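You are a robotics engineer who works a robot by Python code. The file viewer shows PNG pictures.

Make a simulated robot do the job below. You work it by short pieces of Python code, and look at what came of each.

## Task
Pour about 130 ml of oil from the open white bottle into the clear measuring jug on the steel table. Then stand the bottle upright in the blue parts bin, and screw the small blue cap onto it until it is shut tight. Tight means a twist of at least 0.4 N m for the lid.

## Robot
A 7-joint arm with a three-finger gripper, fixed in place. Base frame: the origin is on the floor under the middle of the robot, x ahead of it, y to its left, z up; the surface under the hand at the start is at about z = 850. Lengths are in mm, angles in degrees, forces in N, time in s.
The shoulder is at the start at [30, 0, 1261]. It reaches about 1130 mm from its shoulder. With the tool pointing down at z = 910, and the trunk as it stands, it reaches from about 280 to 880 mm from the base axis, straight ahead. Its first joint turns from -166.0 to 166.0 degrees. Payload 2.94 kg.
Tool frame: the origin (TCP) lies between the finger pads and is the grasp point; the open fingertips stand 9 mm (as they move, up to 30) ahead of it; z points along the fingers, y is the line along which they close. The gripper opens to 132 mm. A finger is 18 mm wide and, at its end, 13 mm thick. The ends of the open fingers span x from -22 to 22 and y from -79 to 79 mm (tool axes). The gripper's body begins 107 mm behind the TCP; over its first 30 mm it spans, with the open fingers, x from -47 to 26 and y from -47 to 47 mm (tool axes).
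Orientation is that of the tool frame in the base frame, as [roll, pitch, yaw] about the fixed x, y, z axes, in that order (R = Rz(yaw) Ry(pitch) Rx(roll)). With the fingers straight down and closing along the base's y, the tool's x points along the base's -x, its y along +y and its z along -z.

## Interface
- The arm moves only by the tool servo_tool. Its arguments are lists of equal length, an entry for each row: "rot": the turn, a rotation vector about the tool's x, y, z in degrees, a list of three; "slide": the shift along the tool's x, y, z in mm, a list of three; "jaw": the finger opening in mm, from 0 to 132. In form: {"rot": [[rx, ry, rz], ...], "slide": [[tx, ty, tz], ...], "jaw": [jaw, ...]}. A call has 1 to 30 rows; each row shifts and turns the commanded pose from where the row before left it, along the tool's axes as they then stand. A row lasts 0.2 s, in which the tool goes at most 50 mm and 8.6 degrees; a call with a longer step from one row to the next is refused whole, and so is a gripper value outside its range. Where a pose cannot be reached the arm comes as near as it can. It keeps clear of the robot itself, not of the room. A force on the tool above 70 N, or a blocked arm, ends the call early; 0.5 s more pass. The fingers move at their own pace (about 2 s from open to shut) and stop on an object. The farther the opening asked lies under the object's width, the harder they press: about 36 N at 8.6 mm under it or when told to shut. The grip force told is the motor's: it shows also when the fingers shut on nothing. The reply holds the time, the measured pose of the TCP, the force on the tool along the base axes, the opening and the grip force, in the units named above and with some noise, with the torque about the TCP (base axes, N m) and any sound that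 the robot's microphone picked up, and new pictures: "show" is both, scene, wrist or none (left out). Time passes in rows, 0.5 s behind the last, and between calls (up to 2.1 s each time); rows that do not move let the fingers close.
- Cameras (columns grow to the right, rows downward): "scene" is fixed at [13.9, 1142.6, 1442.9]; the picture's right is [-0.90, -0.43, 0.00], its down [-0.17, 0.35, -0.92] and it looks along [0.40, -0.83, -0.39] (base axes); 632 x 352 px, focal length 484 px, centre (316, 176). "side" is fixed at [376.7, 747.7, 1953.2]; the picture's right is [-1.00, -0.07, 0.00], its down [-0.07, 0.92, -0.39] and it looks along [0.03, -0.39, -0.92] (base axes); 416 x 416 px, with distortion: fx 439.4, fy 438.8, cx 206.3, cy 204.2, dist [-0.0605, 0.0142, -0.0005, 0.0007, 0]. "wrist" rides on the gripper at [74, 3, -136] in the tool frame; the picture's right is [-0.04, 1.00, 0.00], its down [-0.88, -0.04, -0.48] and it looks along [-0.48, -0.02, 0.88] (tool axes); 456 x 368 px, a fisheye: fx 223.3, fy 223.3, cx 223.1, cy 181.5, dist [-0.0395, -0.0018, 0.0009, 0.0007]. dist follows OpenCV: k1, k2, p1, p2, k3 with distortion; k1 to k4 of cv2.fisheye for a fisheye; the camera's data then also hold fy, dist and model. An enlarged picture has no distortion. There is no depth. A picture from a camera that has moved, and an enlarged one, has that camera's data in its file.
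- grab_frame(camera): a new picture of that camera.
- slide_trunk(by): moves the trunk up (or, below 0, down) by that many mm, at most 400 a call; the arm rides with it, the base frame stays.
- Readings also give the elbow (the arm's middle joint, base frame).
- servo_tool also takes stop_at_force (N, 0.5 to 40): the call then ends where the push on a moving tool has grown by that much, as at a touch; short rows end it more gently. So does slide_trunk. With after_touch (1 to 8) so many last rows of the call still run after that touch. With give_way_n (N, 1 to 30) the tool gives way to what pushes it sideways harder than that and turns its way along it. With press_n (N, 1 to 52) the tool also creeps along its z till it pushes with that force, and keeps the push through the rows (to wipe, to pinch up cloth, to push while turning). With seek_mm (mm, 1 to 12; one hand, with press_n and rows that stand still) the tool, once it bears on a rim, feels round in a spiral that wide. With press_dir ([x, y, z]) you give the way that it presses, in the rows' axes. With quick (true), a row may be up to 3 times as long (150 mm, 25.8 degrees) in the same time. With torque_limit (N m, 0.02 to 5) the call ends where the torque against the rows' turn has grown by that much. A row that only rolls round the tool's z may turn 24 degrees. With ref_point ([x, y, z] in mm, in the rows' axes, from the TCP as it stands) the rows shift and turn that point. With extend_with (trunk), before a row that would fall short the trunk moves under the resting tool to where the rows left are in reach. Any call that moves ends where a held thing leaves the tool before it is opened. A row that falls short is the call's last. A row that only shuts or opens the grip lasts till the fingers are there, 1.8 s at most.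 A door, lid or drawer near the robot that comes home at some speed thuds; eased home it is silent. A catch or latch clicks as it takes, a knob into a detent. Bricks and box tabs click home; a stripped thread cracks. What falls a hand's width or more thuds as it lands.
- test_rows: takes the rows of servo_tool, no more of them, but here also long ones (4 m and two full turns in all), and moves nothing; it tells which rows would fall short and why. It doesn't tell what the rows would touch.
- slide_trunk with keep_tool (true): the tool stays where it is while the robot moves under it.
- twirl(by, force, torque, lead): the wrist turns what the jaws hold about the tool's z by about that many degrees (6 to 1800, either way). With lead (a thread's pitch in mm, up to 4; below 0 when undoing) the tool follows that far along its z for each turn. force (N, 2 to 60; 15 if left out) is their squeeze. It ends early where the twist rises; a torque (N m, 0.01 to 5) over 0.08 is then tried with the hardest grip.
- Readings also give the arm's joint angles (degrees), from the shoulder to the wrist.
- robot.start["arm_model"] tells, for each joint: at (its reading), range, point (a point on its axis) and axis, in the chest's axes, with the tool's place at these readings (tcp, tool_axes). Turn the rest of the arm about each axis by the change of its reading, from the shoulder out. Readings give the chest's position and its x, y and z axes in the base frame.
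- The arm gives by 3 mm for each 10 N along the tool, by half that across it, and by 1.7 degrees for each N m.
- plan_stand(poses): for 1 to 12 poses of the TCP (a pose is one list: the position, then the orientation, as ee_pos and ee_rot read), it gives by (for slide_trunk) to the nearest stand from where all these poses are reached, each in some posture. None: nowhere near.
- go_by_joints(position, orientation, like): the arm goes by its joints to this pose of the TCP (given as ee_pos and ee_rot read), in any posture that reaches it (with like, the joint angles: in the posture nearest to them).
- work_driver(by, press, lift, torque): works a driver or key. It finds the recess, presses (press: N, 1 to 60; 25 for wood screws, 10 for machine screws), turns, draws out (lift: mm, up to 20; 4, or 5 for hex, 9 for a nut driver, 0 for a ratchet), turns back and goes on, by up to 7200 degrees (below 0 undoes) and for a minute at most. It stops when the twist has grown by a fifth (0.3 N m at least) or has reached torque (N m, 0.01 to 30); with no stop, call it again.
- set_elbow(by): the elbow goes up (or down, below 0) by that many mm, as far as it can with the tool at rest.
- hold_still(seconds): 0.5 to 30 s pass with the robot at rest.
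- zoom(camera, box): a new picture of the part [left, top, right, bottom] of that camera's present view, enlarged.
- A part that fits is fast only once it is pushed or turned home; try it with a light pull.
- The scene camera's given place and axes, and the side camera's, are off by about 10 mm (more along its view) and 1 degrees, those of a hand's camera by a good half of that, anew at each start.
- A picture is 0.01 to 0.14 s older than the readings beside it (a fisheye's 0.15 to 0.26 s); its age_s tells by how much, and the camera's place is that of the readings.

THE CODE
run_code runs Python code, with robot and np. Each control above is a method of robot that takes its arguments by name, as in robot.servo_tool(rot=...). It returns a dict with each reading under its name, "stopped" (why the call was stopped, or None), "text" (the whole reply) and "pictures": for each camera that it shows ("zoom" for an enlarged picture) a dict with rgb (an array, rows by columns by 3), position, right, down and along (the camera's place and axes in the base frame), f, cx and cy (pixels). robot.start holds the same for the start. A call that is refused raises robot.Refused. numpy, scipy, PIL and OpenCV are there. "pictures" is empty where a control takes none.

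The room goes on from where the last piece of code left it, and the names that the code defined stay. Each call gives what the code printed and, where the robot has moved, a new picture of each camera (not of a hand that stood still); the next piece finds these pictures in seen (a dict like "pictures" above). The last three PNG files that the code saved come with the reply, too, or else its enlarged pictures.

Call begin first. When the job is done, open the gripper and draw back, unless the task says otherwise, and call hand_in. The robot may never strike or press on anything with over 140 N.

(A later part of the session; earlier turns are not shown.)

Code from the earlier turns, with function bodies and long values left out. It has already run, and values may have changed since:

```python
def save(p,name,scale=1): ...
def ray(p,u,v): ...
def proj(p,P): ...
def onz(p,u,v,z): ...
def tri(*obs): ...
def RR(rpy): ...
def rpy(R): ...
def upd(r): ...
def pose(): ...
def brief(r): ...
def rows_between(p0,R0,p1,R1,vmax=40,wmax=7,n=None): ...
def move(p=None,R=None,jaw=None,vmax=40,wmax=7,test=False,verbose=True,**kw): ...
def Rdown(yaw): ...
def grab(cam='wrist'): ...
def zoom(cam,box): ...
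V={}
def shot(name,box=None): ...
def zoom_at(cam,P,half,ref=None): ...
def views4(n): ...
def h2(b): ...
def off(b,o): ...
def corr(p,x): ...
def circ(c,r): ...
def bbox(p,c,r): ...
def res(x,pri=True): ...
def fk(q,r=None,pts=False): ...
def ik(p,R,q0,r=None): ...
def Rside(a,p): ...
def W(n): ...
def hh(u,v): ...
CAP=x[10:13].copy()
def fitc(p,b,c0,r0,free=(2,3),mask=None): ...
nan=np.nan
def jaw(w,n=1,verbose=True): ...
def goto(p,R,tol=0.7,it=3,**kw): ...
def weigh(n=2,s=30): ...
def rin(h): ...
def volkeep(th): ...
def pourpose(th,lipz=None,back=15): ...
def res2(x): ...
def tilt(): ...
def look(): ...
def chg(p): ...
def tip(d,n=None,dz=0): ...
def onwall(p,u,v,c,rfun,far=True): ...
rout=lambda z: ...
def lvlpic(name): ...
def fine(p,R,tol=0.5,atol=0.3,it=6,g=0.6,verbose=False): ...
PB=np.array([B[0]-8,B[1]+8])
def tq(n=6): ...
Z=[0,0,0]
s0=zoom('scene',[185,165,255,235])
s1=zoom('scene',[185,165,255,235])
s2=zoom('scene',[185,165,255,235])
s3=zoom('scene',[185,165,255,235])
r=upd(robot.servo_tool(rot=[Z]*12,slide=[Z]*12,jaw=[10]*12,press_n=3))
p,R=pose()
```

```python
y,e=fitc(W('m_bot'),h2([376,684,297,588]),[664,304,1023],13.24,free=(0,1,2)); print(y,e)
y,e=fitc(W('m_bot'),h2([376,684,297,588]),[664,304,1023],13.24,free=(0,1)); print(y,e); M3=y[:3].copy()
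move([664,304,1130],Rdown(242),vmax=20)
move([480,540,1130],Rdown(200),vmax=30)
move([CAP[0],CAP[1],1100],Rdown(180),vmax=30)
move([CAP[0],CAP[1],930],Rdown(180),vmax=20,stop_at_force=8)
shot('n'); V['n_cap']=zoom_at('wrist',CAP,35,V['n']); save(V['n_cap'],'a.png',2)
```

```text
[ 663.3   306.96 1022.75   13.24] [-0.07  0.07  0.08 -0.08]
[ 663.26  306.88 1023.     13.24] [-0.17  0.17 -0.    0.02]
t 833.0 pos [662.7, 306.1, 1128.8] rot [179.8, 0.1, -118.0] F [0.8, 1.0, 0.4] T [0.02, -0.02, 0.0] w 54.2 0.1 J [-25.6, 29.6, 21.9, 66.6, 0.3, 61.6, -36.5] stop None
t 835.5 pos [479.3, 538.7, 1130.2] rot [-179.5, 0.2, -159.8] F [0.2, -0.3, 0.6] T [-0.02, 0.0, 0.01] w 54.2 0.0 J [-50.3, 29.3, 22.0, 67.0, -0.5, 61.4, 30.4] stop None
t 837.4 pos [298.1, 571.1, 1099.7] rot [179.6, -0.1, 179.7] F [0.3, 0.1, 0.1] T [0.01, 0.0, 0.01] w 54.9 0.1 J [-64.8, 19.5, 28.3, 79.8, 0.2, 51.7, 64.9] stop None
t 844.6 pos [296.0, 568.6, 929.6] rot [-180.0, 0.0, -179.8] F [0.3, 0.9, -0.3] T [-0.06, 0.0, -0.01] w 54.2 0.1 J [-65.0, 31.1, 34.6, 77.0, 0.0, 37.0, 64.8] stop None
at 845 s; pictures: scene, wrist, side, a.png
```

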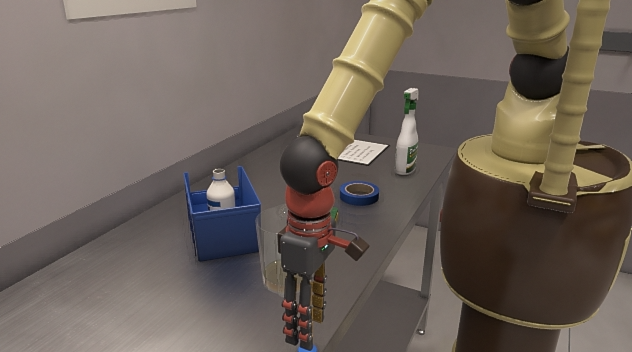

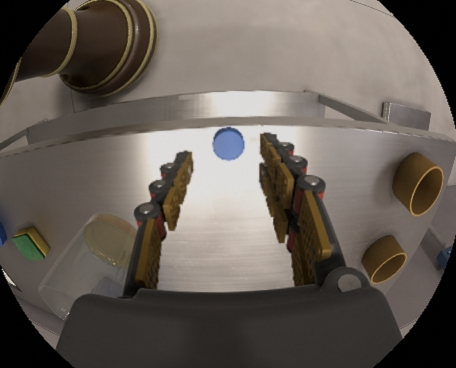

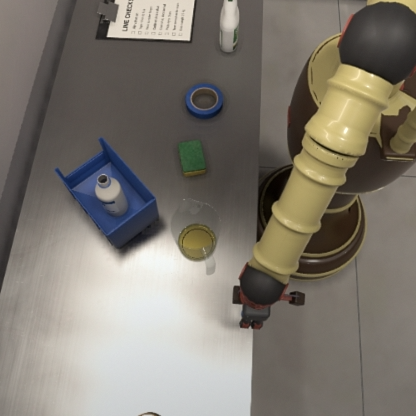

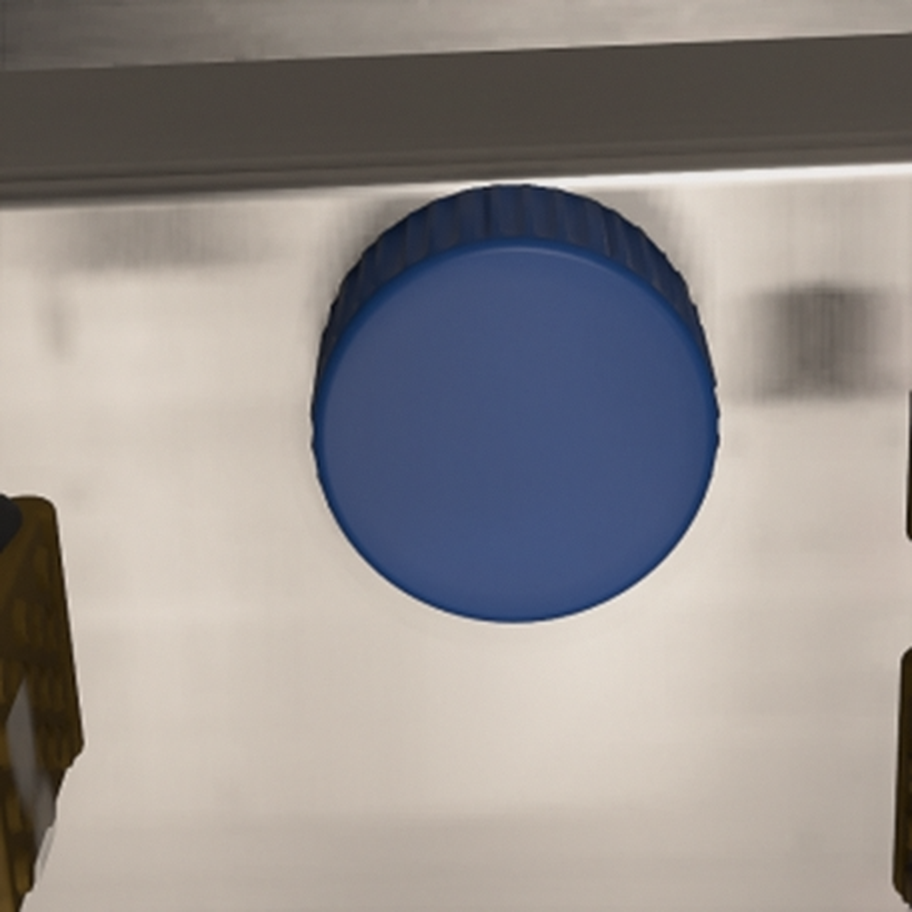

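```python
y,e=fitc(W('n_cap'),h2([315,716,237,623]),CAP,15.96,free=(0,1,2)); print(y,e)
y,e=fitc(W('n_cap'),h2([315,716,237,623]),CAP,15.96,free=(0,1,3)); print(y,e); CAP2=y[:3].copy()
print(fitc(W('n_cap'),h2([nan,nan,184,nan]),CAP2-[0,0,14],16.2,free=(2,)))
jaw(44,1)
move([CAP2[0],CAP2[1],900],Rdown(180),vmax=6)
fine([CAP2[0],CAP2[1],898],Rdown(180),tol=0.9,it=3)
r=move([CAP2[0],CAP2[1],868],Rdown(180),vmax=1.2,stop_at_force=3)
tq(2)
save(zoom('wrist',[170,110,280,220]),'a.png',2)
```

```text
[297.23 570.08 863.24  15.96] [-0.5   0.5   0.51 -0.54]
[297.81 570.09 861.65  16.08] [-0.5   0.5   0.51 -0.54]
(array([297.81, 570.09, 846.39,  16.2 ]), array([-0.]))
t 845.9 pos [297.0, 567.2, 929.9] rot [-180.0, -0.1, -179.8] F [-0.2, 0.0, 0.4] T [0.01, -0.05, -0.01] w 43.6 0.0 J [-64.9, 31.1, 34.6, 77.0, 0.1, 37.1, 64.7] stop None
t 847.5 pos [295.9, 571.8, 899.0] rot [-179.9, -0.1, -179.8] F [-0.4, -1.5, 0.0] T [0.0, 0.0, 0.0] w 43.6 0.0 J [-65.1, 34.3, 35.1, 75.1, 0.0, 35.3, 64.9] stop None
t 852.5 pos [297.5, 569.9, 896.9] rot [-180.0, 0.2, -179.9] F [0.0, 0.4, -0.4] T [0.01, 0.0, 0.06] w 43.6 0.1 J [-65.0, 34.3, 35.3, 75.2, -0.4, 34.8, 65.2] stop None
t 856.7 pos [298.6, 570.5, 879.9] rot [-180.0, 0.2, -179.8] F [-0.2, -0.2, 0.6] T [0.02, 0.0, -0.03] w 43.6 0.1 J [-64.9, 36.1, 35.7, 74.2, -0.4, 33.6, 65.0] stop stopped in row 18: the force on the tool changed by as much as was asked; the commanded pose now lies on the row's line, as far along as the tool got
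T [-0.02, 0.005, -0.005] F [ 0.1 -0.   0.3] pos [297.6, 571.1, 879.6] [-180.0, 0.2, -179.9] w 43.6 0.0
at 858 s; pictures: scene, wrist, side, a.png
```

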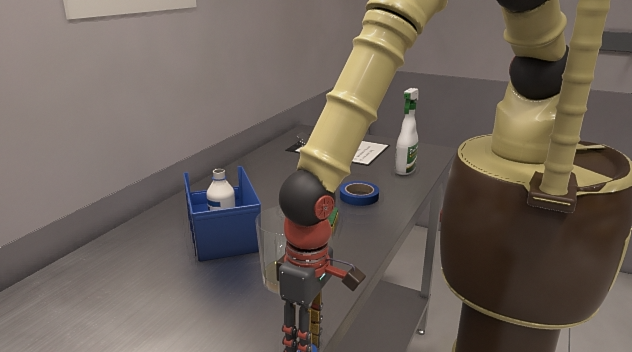

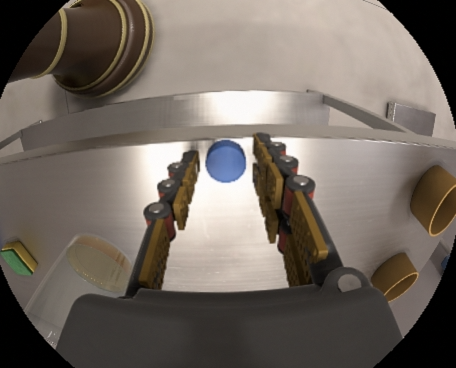

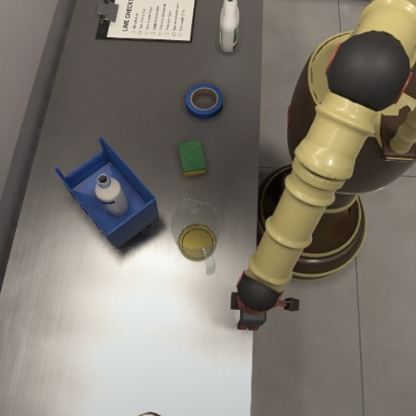

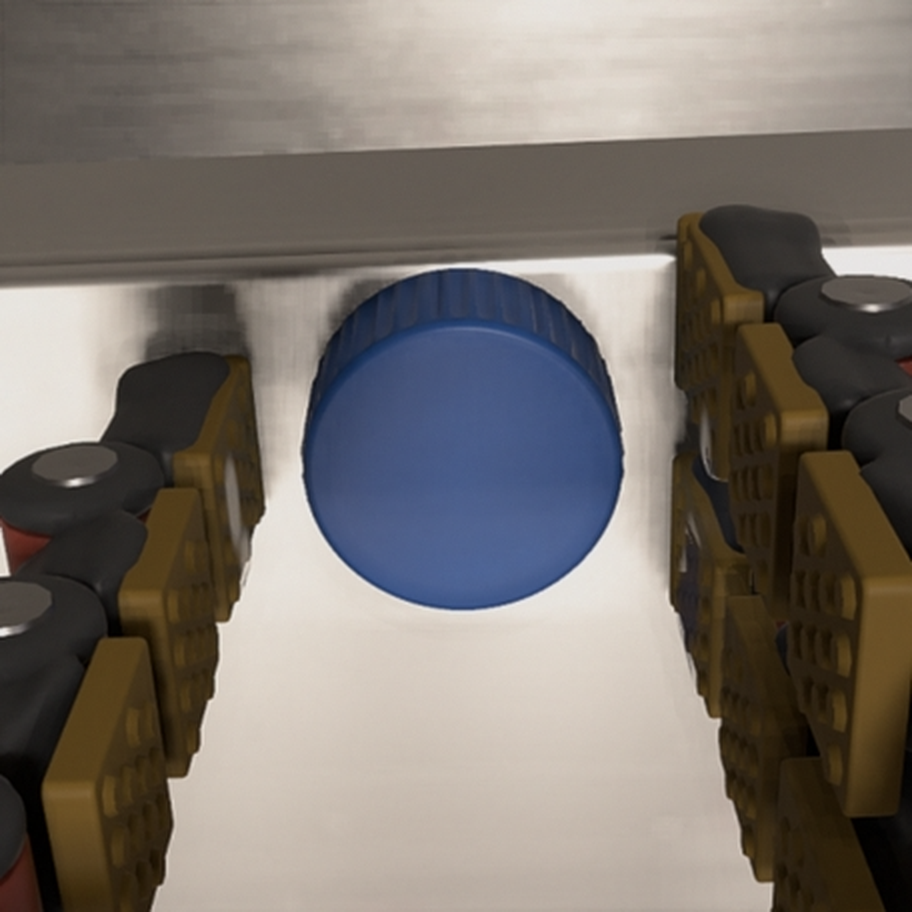

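```python
move([CAP2[0],CAP2[1],884],Rdown(180),vmax=2)
fine([CAP2[0],CAP2[1],884],Rdown(180),tol=0.8,it=3)
jaw(36,1); jaw(10,4); tq(2)
c0=zoom('wrist',[170,110,280,220])
z0=pose()[0][2]
for N in (15,25,35,43,50):
    r=upd(robot.servo_tool(rot=[Z]*10,slide=[Z]*10,jaw=[10]*10,press_n=N)); print(N,r['mean force'],r['wrist_force'],r['ee_pos'],r['ee_rot'],r['grip_width'])
    if r['ee_pos'][2]<z0-3: break
c1=zoom('wrist',[170,110,280,220])
r=upd(robot.servo_tool(rot=[Z]*10,slide=[Z]*10,jaw=[10]*10,press_n=2)); brief(r)
save(np.concatenate([c0['rgb'],c1['rgb']],1),'a.png',1.5)
```

```text
t 858.6 pos [298.6, 570.1, 884.6] rot [-179.7, -0.3, -179.8] F [-0.3, -0.3, -0.1] T [0.01, -0.01, -0.05] w 43.6 0.1 J [-64.8, 35.9, 35.4, 74.2, 0.2, 34.5, 64.5] stop None
t 864.1 pos [298.5, 570.3, 885.1] rot [-179.9, -0.1, 179.8] F [0.1, -0.7, -0.7] T [0.0, -0.02, 0.0] w 43.6 0.2 J [-64.7, 35.6, 35.5, 74.4, 0.4, 34.1, 64.6] stop None
t 864.8 pos [298.3, 569.0, 884.8] rot [179.8, 0.2, -179.7] F [-0.7, 0.1, -0.5] T [0.0, -0.04, -0.03] w 35.7 0.0 J [-64.8, 35.5, 35.7, 74.6, -0.2, 33.6, 64.6] stop None
t 866.4 pos [298.0, 568.9, 884.9] rot [179.9, 0.1, -179.7] F [-0.4, 0.5, -0.1] T [0.02, 0.0, 0.02] w 30.5 35.8 J [-64.8, 35.5, 35.7, 74.6, -0.1, 33.7, 64.5] stop None
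T [0.0, 0.01, -0.005] F [-0.   0.1  0.2] pos [298.0, 568.9, 884.9] [179.9, 0.1, -179.7] w 30.5 36.2
15 [-2.06, -3.78, 14.46] [-1.4, -4.0, 15.9] [298.2, 569.4, 884.8] [179.9, 0.1, -179.7] 30.5
25 [-2.68, -6.87, 24.33] [-1.8, -7.5, 24.9] [298.3, 570.4, 884.6] [179.9, 0.1, -179.6] 30.5
35 [-3.51, -10.04, 34.22] [-3.5, -10.4, 35.3] [298.4, 570.5, 884.5] [180.0, 0.1, -179.6] 30.5
43 [-3.82, -11.66, 42.09] [-4.0, -11.3, 43.7] [298.4, 570.7, 884.5] [-179.9, 0.1, -179.7] 30.5
50 [-4.4, -12.6, 47.4] [-4.0, -12.4, 48.3] [298.2, 571.3, 878.3] [-179.9, 0.1, -179.8] 30.5
t 880.7 pos [299.0, 569.8, 879.7] rot [179.9, 0.1, -179.6] F [-1.4, -0.5, 3.7] T [-0.03, 0.05, -0.01] w 30.5 35.3 J [-64.8, 36.1, 35.7, 74.2, 0.0, 33.6, 64.5] stop None
at 881 s; pictures: scene, wrist, side, a.png
```

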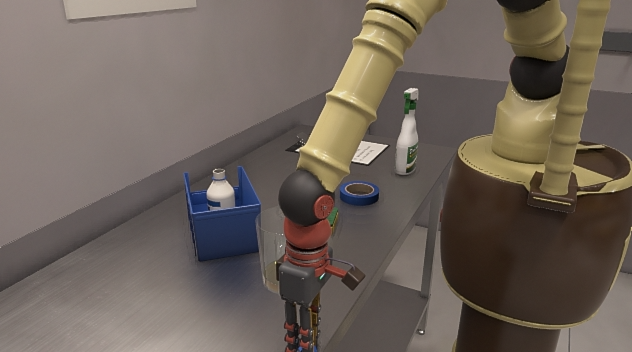

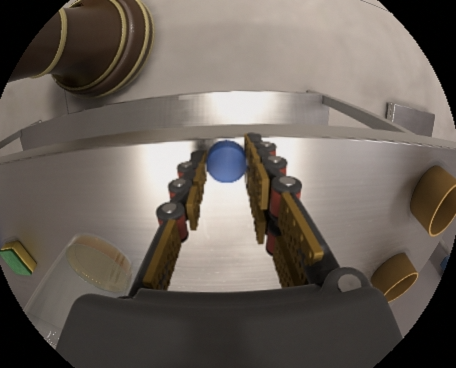

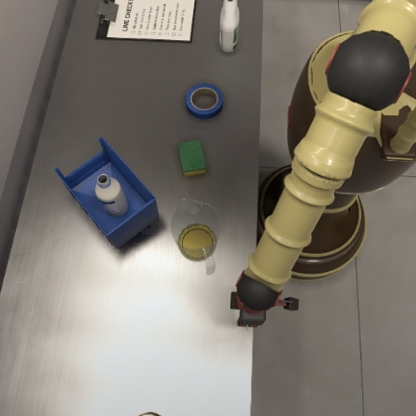

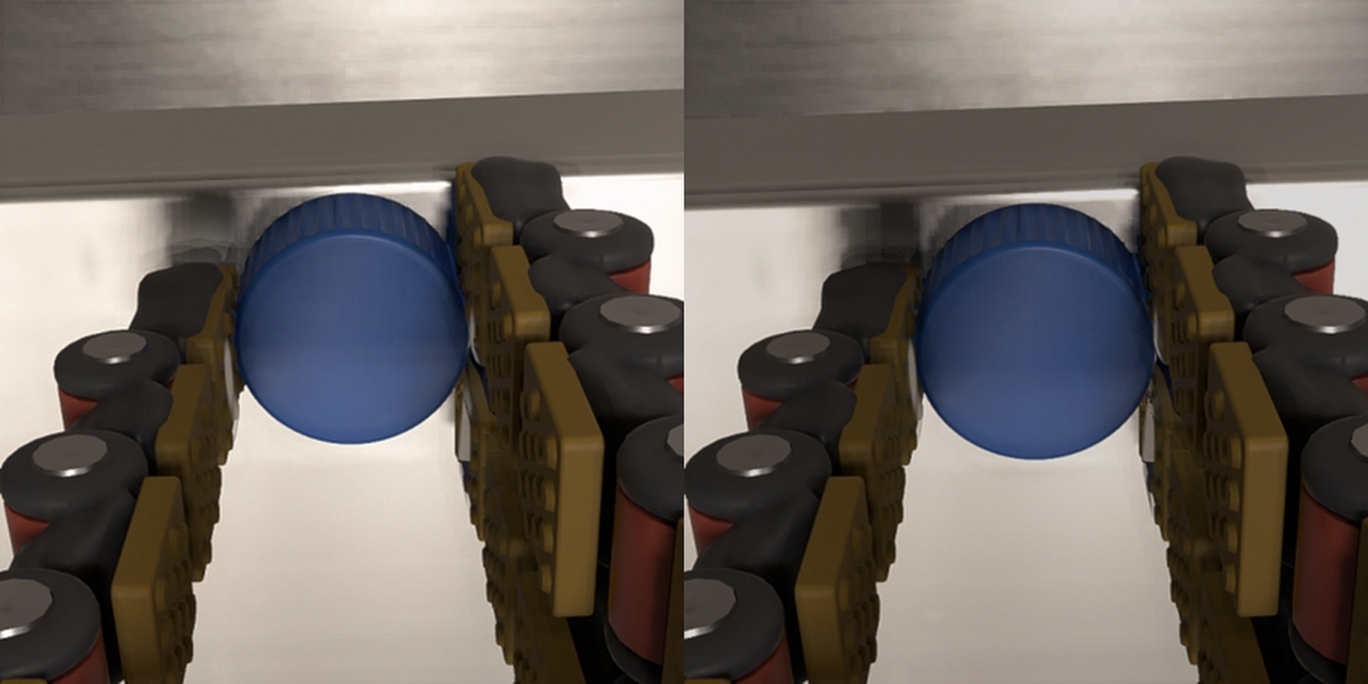

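```python
jaw(40,2)
p,R=pose()
move([298.2,569.8,884],Rdown(180),vmax=2)
fine([298.2,569.8,883],Rdown(180),tol=0.8,it=3,atol=0.25)
jaw(35,1); jaw(22,4); tq(2)
pC,RC=pose()
move(pC+[0,0,40],RC,vmax=8)
V['capheld']=zoom('wrist',[170,110,280,220]); pH,RH=pose(); save(V['capheld'],'a.png',2)
move([300,570,1130],Rdown(200),vmax=30)
move([500,500,1130],Rdown(280),vmax=25,wmax=8)
move([M3[0],M3[1],1130],Rdown(362),vmax=25,wmax=8)
move([M3[0]+0,M3[1],1110],Rdown(362),vmax=10)
shot('o'); V['o_bot']=zoom('wrist',[170,90,280,200]); save(V['o_bot'],'b.png',2)
```

```text
t 881.7 pos [299.0, 569.6, 879.8] rot [179.9, 0.0, -179.6] F [-0.4, -0.4, 4.3] T [-0.02, -0.02, -0.03] w 39.8 0.1 J [-64.8, 36.1, 35.7, 74.2, 0.0, 33.6, 64.4] stop None
t 882.7 pos [297.9, 571.3, 882.5] rot [179.9, -0.1, 179.8] F [-0.1, -0.4, -0.2] T [0.0, 0.0, 0.02] w 39.8 0.1 J [-64.9, 35.9, 35.5, 74.3, 0.1, 34.0, 65.0] stop None
t 887.7 pos [296.0, 569.0, 883.7] rot [179.9, -0.1, 179.8] F [0.1, 0.2, -0.5] T [-0.04, -0.01, 0.0] w 39.8 0.0 J [-64.8, 35.7, 35.6, 74.4, 0.1, 34.0, 65.0] stop None
t 889.2 pos [298.8, 570.4, 882.7] rot [-179.9, 0.1, -179.7] F [0.2, -0.6, 1.0] T [0.03, 0.0, 0.0] w 48.8 0.0 J [-64.9, 35.8, 35.5, 74.3, -0.2, 34.1, 64.8] stop None
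t 890.6 pos [298.3, 570.3, 882.8] rot [-180.0, 0.4, -179.8] F [-0.5, -0.6, 0.3] T [0.01, 0.01, 0.04] w 31.0 35.3 J [-65.0, 35.7, 35.6, 74.5, -0.7, 33.7, 65.3] stop None
T [0.02, 0.0, 0.005] F [ 0. -0.  0.] pos [298.4, 570.2, 882.8] [-180.0, 0.4, -179.8] w 31.0 35.3
t 893.2 pos [297.9, 570.2, 922.7] rot [-179.9, 0.4, -179.8] F [0.5, 0.3, 0.1] T [0.0, -0.01, 0.03] w 31.0 35.5 J [-65.0, 32.1, 34.6, 76.3, -0.6, 36.6, 65.2] stop None
t 895.2 pos [300.5, 569.4, 1130.0] rot [-179.9, -0.2, -160.2] F [-0.1, -0.5, -0.3] T [-0.01, 0.02, 0.02] w 31.0 34.5 J [-64.6, 18.5, 26.5, 79.2, 0.1, 55.5, 44.8] stop None
t 897.8 pos [501.2, 498.0, 1129.7] rot [-179.8, 0.6, -79.9] F [0.6, 0.9, -0.4] T [0.01, -0.02, -0.01] w 31.0 35.5 J [-46.7, 26.5, 23.2, 70.2, 0.2, 59.3, -53.5] stop None
t 900.4 pos [664.4, 308.2, 1131.8] rot [179.6, 0.3, 1.8] F [-0.2, 0.1, 0.0] T [-0.05, 0.01, 0.0] w 31.0 35.5 J [-26.1, 30.0, 21.4, 66.3, -0.4, 62.3, -155.6] stop None
t 901.4 pos [662.0, 307.5, 1109.3] rot [-179.9, -0.4, 2.2] F [0.1, -0.3, 0.0] T [0.03, -0.02, -0.03] w 31.0 35.2 J [-26.0, 29.9, 22.9, 67.6, -0.2, 58.9, -156.1] stop None
at 902 s; pictures: scene, wrist, side, a.png, b.png
```

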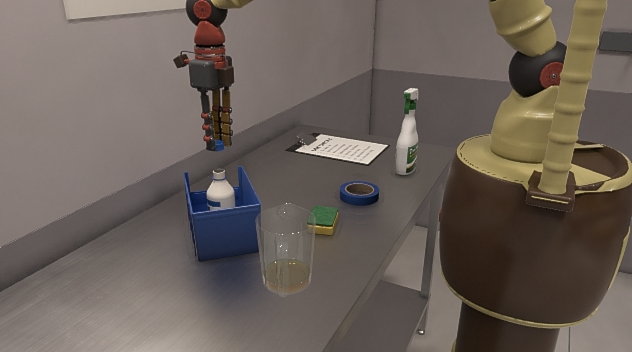

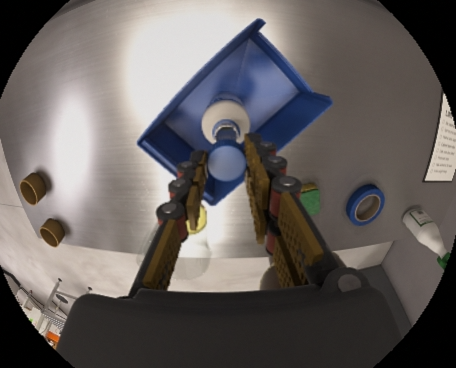

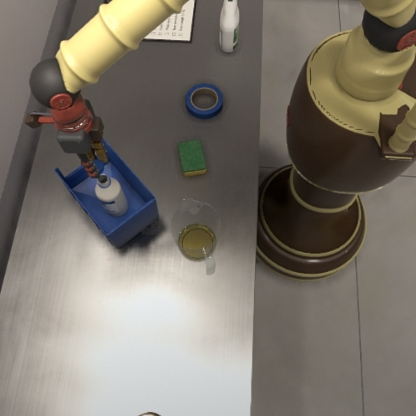

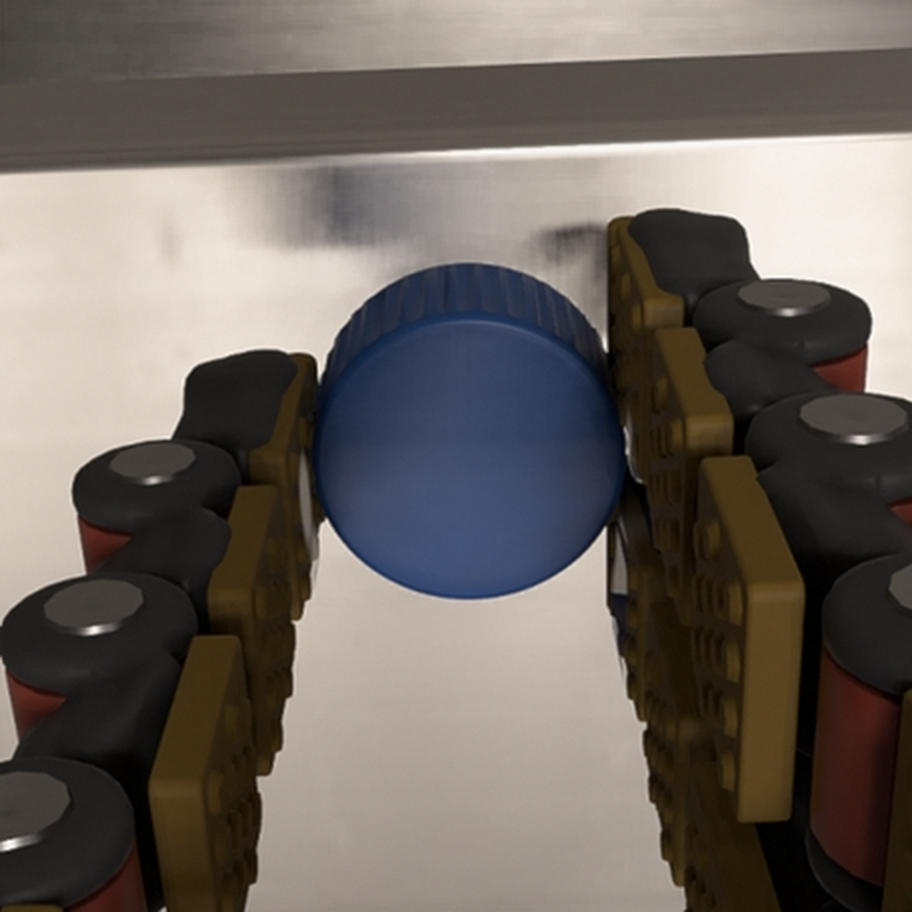

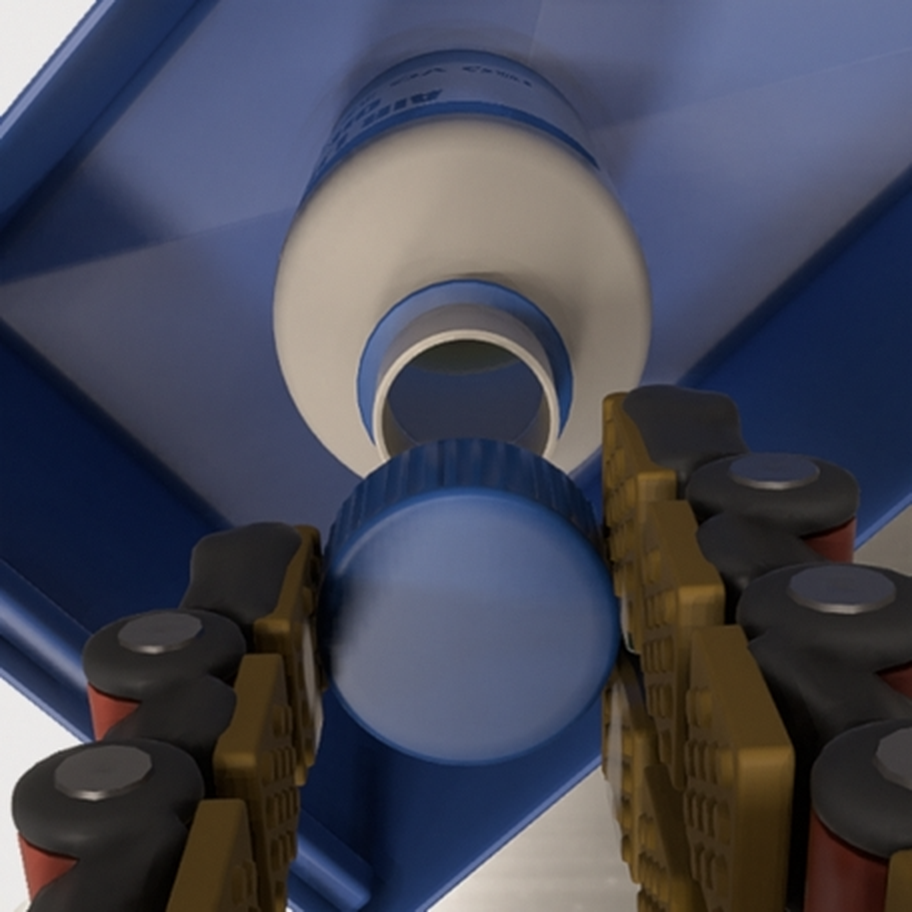

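```python
y,e=fitc(W('capheld'),h2([314,623,311,599]),[298,570,861.65+pH[2]-pC[2]],16.05,free=(0,1)); print(y,e)
cap_t=RH.T@(y[:3]-pH); print('cap in tool',cap_t)
y,e=fitc(W('o_bot'),h2([372,559,328,nan]),M3,13.24,free=(0,1)); print(y,e); M4=y[:3].copy()
y,e=fitc(W('o_bot'),h2([358,573,280,nan]),M3-[0,0,17],16.18,free=(0,1)); print(y,e)
Rc=Rdown(362)
tgt=lambda z: np.r_[(M4-Rc@cap_t)[:2],z]
print(tgt(1065))
move(tgt(1068),Rc,vmax=6)
fine(tgt(1066),Rc,tol=0.8,it=4,atol=0.25)
save(zoom('wrist',[180,110,270,200]),'a.png',2); save(zoom('scene',[195,148,245,198]),'b.png',2)
```

```text
[299.95 570.14 901.55  16.05] [ 0.61 -0.61  1.92 -2.34]
cap in tool [-1.91 -0.03 21.16]
[ 662.73  307.68 1023.     13.24] [-0.47  0.47  0.02]
[ 662.43  307.5  1006.     16.18] [-0.51  0.51  0.03]
[ 664.63  307.72 1065.  ]
t 903.7 pos [665.0, 308.4, 1068.5] rot [180.0, -0.2, 2.2] F [0.5, -0.9, -0.2] T [-0.03, 0.01, 0.0] w 31.0 34.9 J [-25.9, 32.5, 24.2, 67.1, -0.2, 55.7, -156.2] stop None
t 910.4 pos [665.3, 307.8, 1065.7] rot [-179.8, 0.2, 2.2] F [0.5, -0.9, -0.2] T [-0.02, 0.04, -0.01] w 31.0 35.1 J [-25.7, 32.9, 24.2, 66.9, 0.3, 55.8, -156.7] stop None
at 910 s; pictures: scene, wrist, side, a.png, b.png
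```

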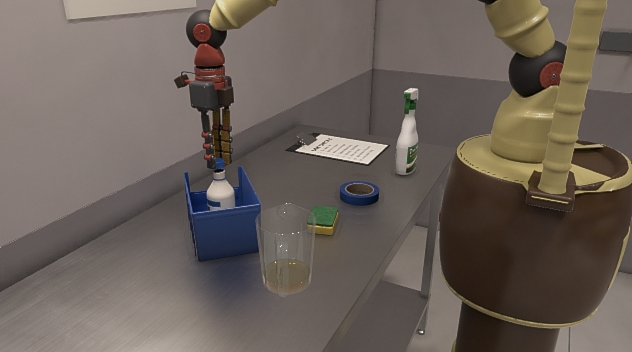

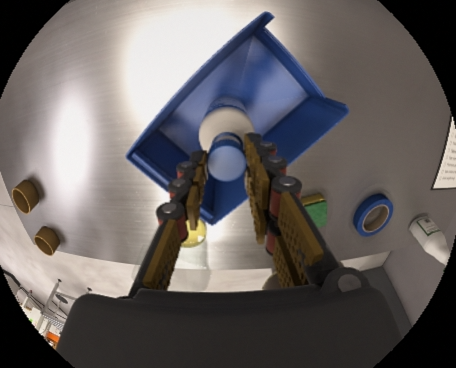

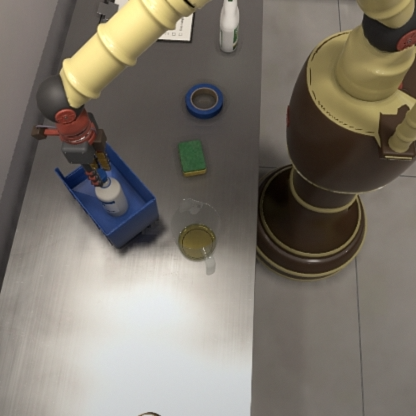

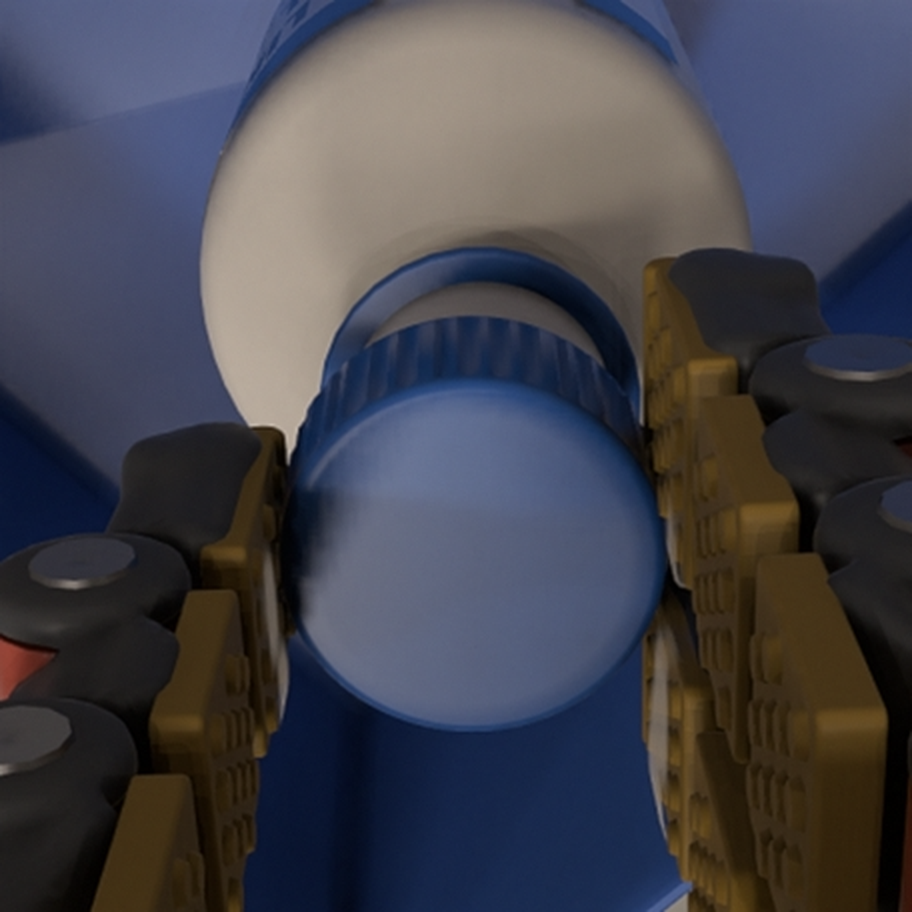

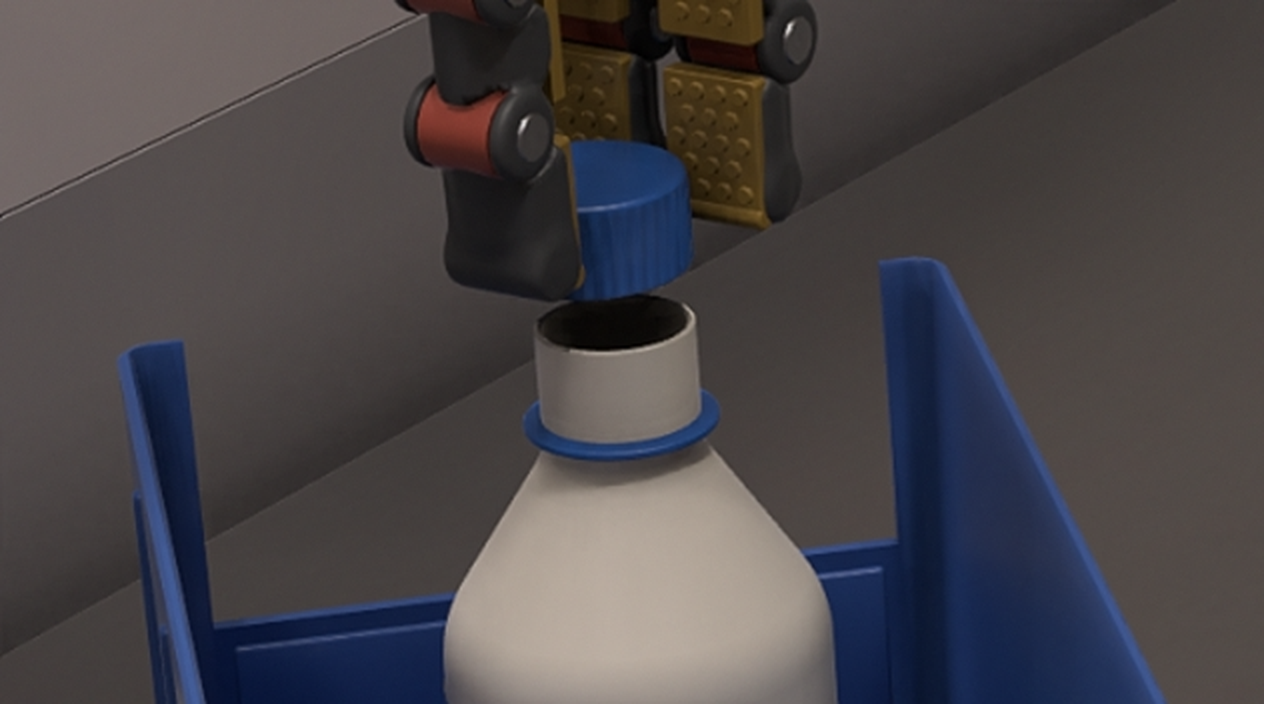

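```python
fine([663.2,307.3,1061.5],Rc,tol=0.7,it=7,atol=0.3,g=0.7)
save(zoom('wrist',[180,110,270,200]),'a.png',2); save(zoom('scene',[195,148,245,198]),'b.png',2)
```

```text
t 923.1 pos [664.0, 308.5, 1061.6] rot [180.0, 0.1, 2.0] F [0.0, 0.0, -0.1] T [0.0, 0.04, -0.01] w 31.0 35.5 J [-25.8, 32.9, 24.4, 67.1, 0.1, 55.3, -156.2] stop None
at 923 s; pictures: scene, wrist, side, a.png, b.png
```

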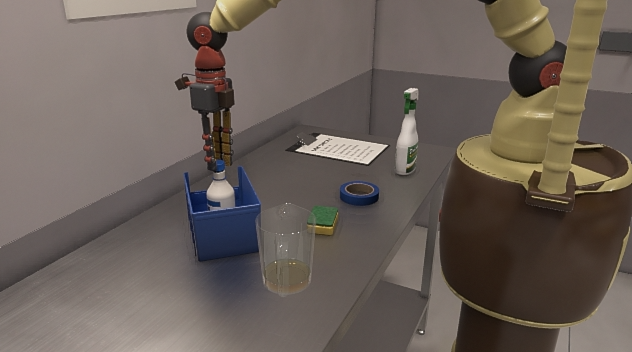

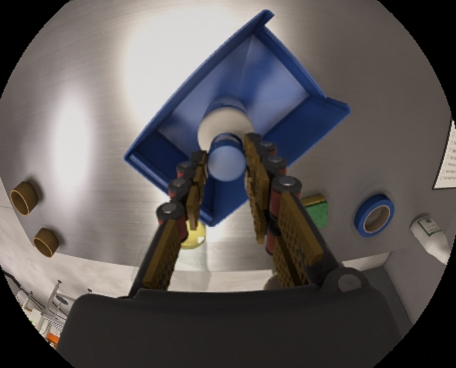

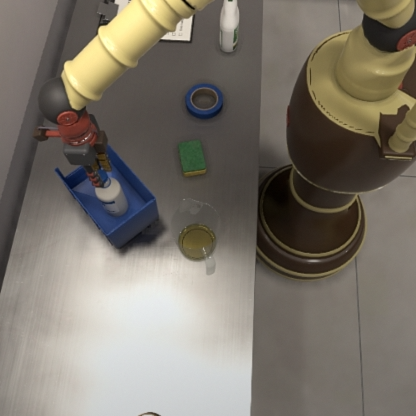

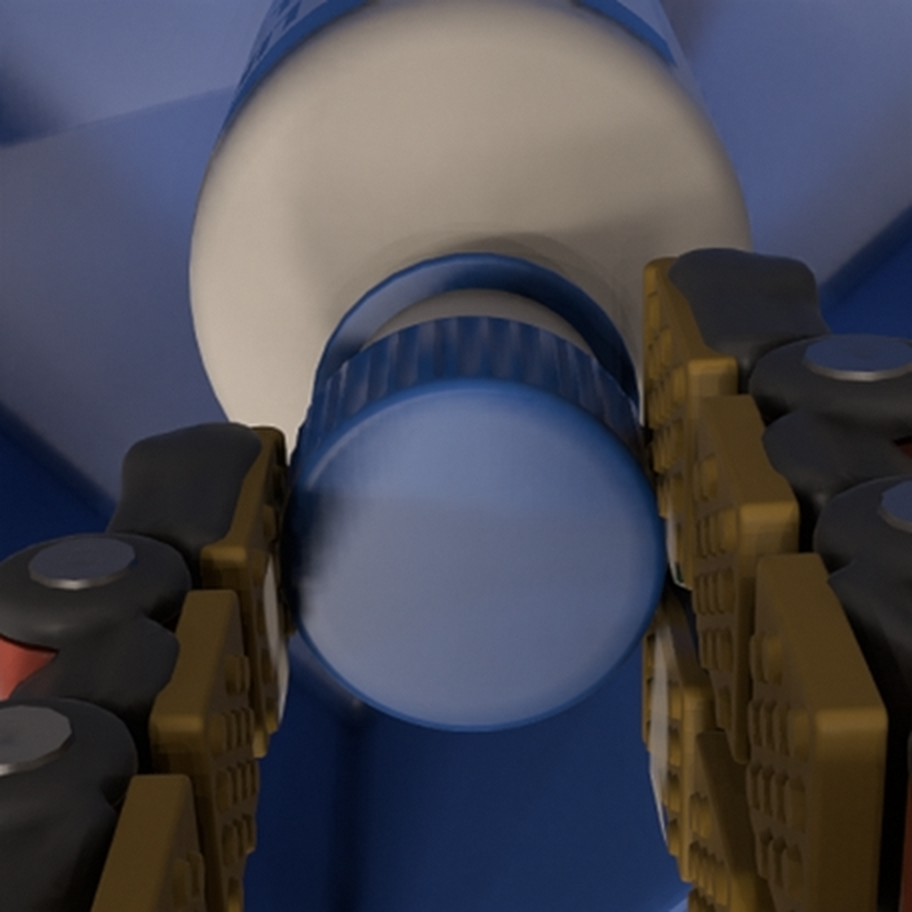

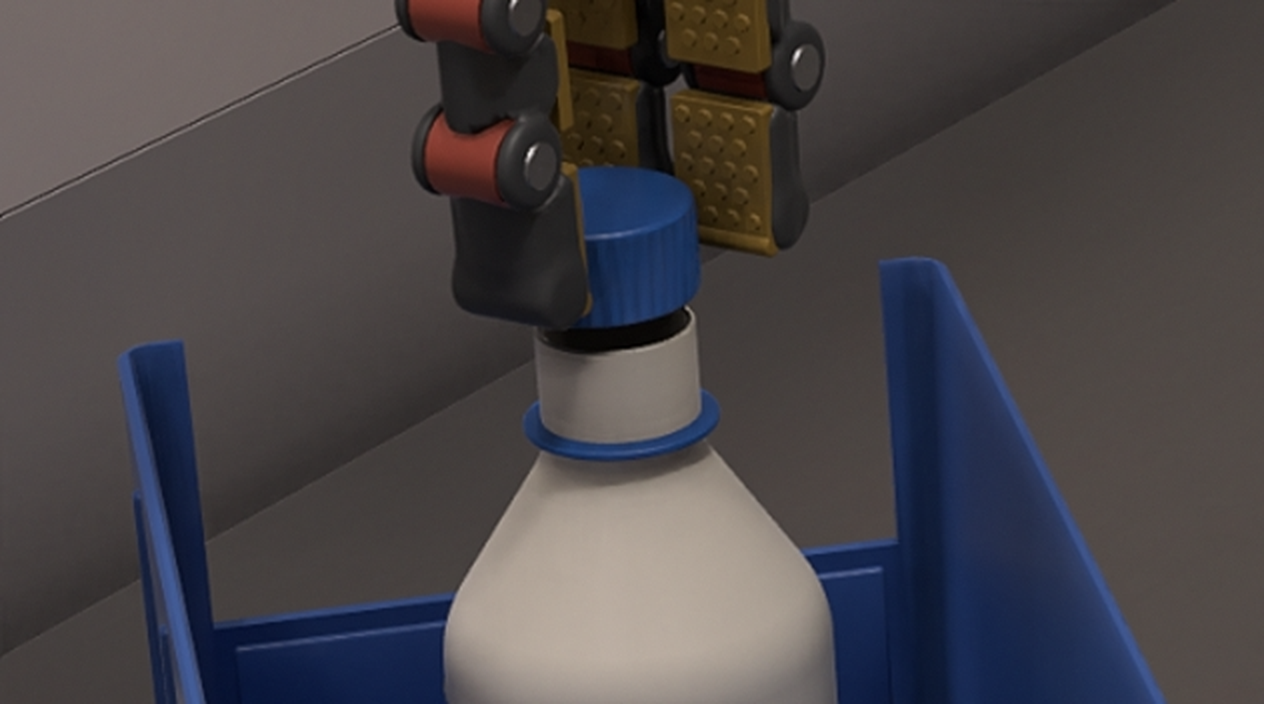

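```python
fine([662.4,307.8,1060.5],Rc,tol=0.7,it=5,atol=0.35,g=0.6)
r=upd(robot.servo_tool(rot=[Z]*20,slide=[[0,0,1]]*20,jaw=[22]*20,stop_at_force=3)); brief(r)
tq(3)
save(zoom('wrist',[180,110,270,200]),'a.png',2); save(zoom('scene',[195,148,245,198]),'b.png',2)
```

```text
t 931.3 pos [663.3, 307.7, 1059.6] rot [180.0, 0.1, 2.0] F [0.2, 0.3, -1.2] T [-0.01, 0.0, 0.01] w 31.0 35.1 J [-25.8, 32.8, 24.6, 67.3, 0.1, 55.0, -156.2] stop None
t 935.3 pos [660.9, 307.0, 1046.0] rot [-180.0, -0.3, 2.0] F [-0.5, -0.2, 0.0] T [-0.03, -0.02, -0.02] w 31.0 35.1 J [-26.0, 33.1, 25.3, 67.7, -0.1, 53.2, -155.9] stop stopped in row 17: the force on the tool changed by as much as was asked; the commanded pose now lies on the row's line, as far along as the tool got
T [-0.023, 0.05, -0.007] F [-0.1 -0.1  0.1] pos [661.4, 308.0, 1046.0] [-179.9, -0.2, 2.0] w 31.0 35.0
at 937 s; pictures: scene, wrist, side, a.png, b.png
```

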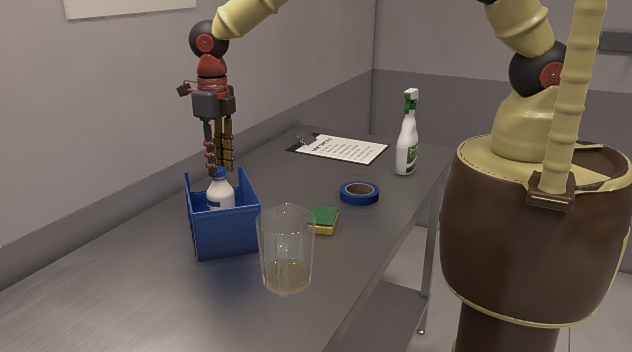

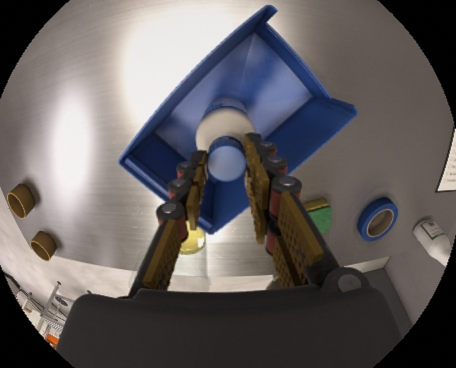

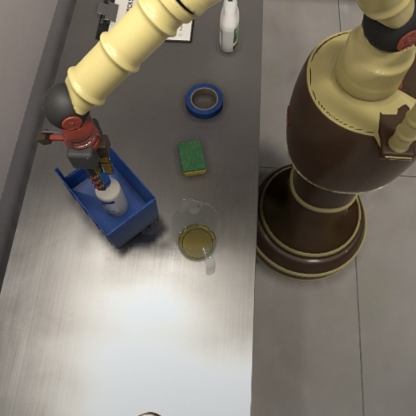

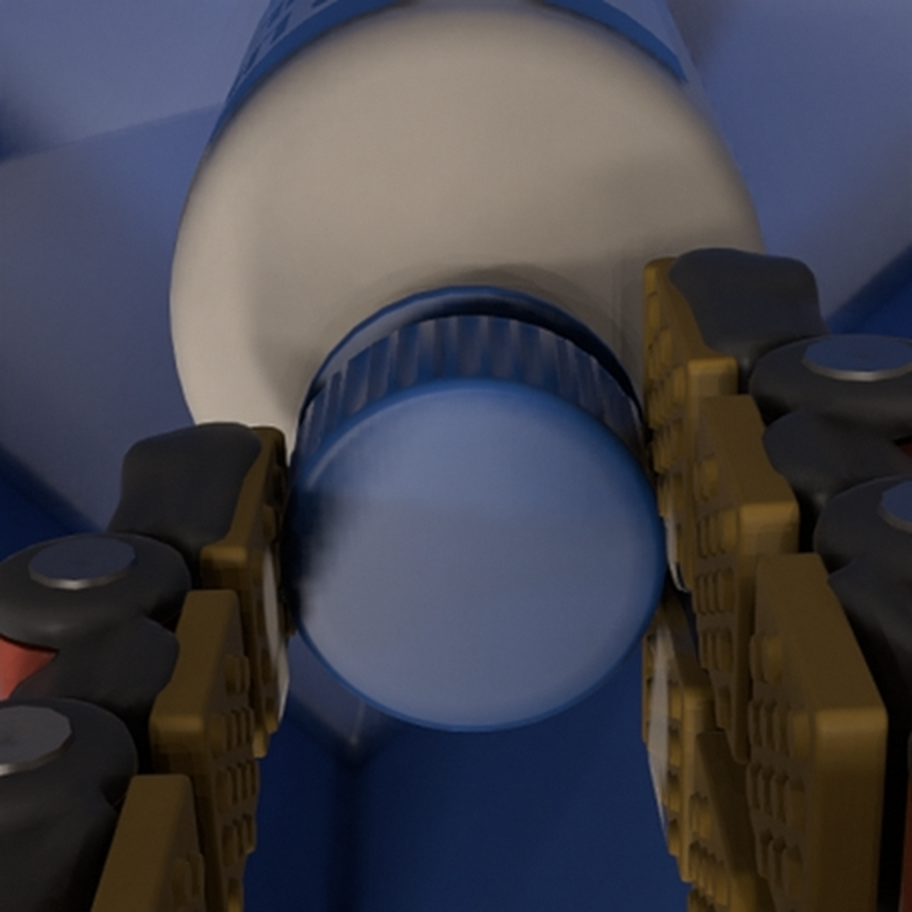

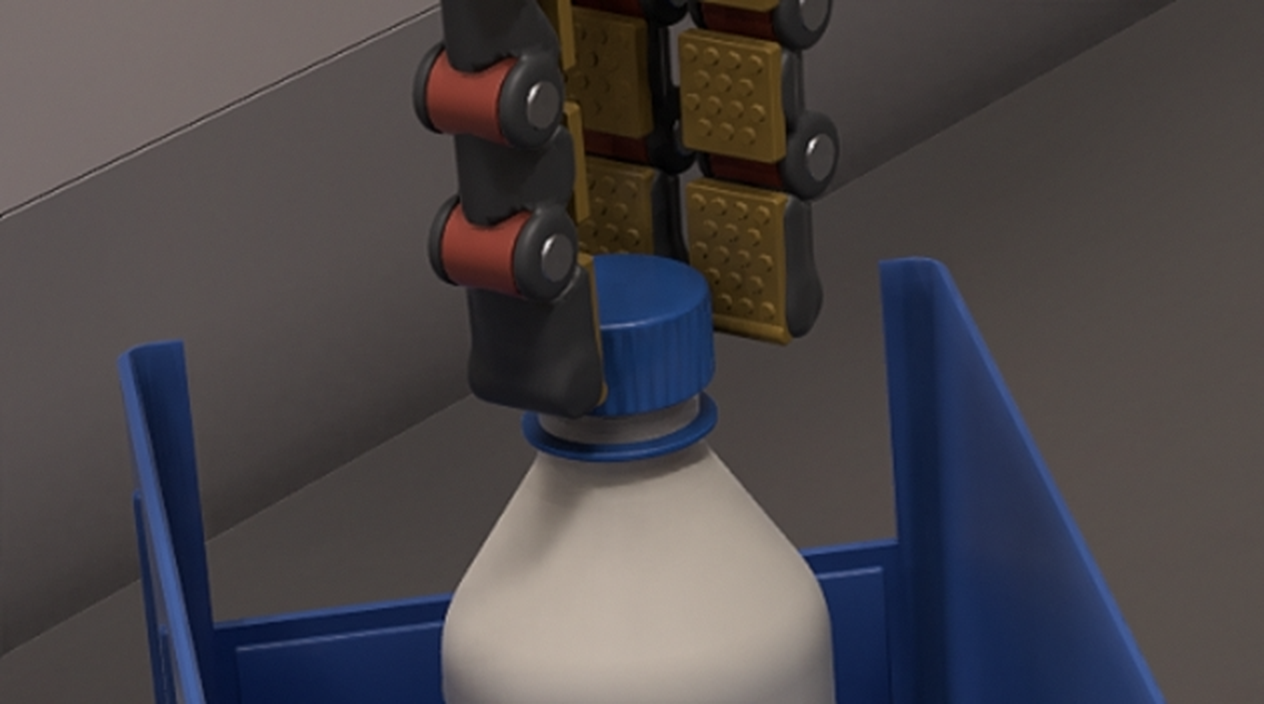

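```python
SB=[192,152,248,214]
def lab(): return zoom('scene',SB)['rgb'][:,156:476]
ims=[lab()]
r=upd(robot.servo_tool(rot=[Z]*8,slide=[Z]*8,jaw=[22]*8,press_n=12)); brief(r)
for i in range(4):
    r=upd(robot.servo_tool(rot=[[0,0,6]]*10,slide=[Z]*10,jaw=[22]*10,press_n=12,torque_limit=0.15)); brief(r); ims.append(lab())
    if r['stopped']: break
save(np.concatenate(ims,1),'a.png',1)
```

```text
t 938.5 pos [662.3, 307.9, 1046.3] rot [-179.9, -0.2, 2.0] F [-1.7, -1.3, 12.5] T [-0.06, 0.21, 0.02] w 31.0 35.4 J [-25.9, 33.9, 25.0, 66.9, 0.0, 53.7, -156.1] stop None
t 940.9 pos [664.2, 308.1, 1044.0] rot [-179.7, -0.5, -57.8] F [-0.9, -1.1, 10.9] T [-0.12, 0.06, 0.02] w 31.0 35.5 J [-26.1, 33.9, 25.1, 67.0, -0.4, 53.5, -95.9] stop None
t 943.3 pos [663.7, 308.3, 1044.9] rot [-179.7, -0.2, -118.0] F [0.3, -2.2, 11.4] T [-0.27, 0.05, 0.02] w 31.0 35.2 J [-26.0, 34.1, 25.0, 66.8, -0.4, 53.7, -35.7] stop None
t 945.8 pos [663.8, 308.0, 1042.9] rot [-179.7, 0.3, -178.0] F [-1.5, -2.1, 11.7] T [-0.17, 0.11, 0.02] w 31.0 35.3 J [-26.1, 34.2, 25.0, 66.7, -0.6, 53.8, 24.4] stop None
t 948.3 pos [663.3, 308.3, 1042.5] rot [179.9, 0.3, 122.3] F [-0.5, -1.3, 11.2] T [-0.16, 0.28, 0.0] w 31.0 35.3 J [-26.0, 34.0, 25.1, 66.9, -0.5, 53.5, 84.1] stop None
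at 948 s; pictures: scene, wrist, side, a.png
```

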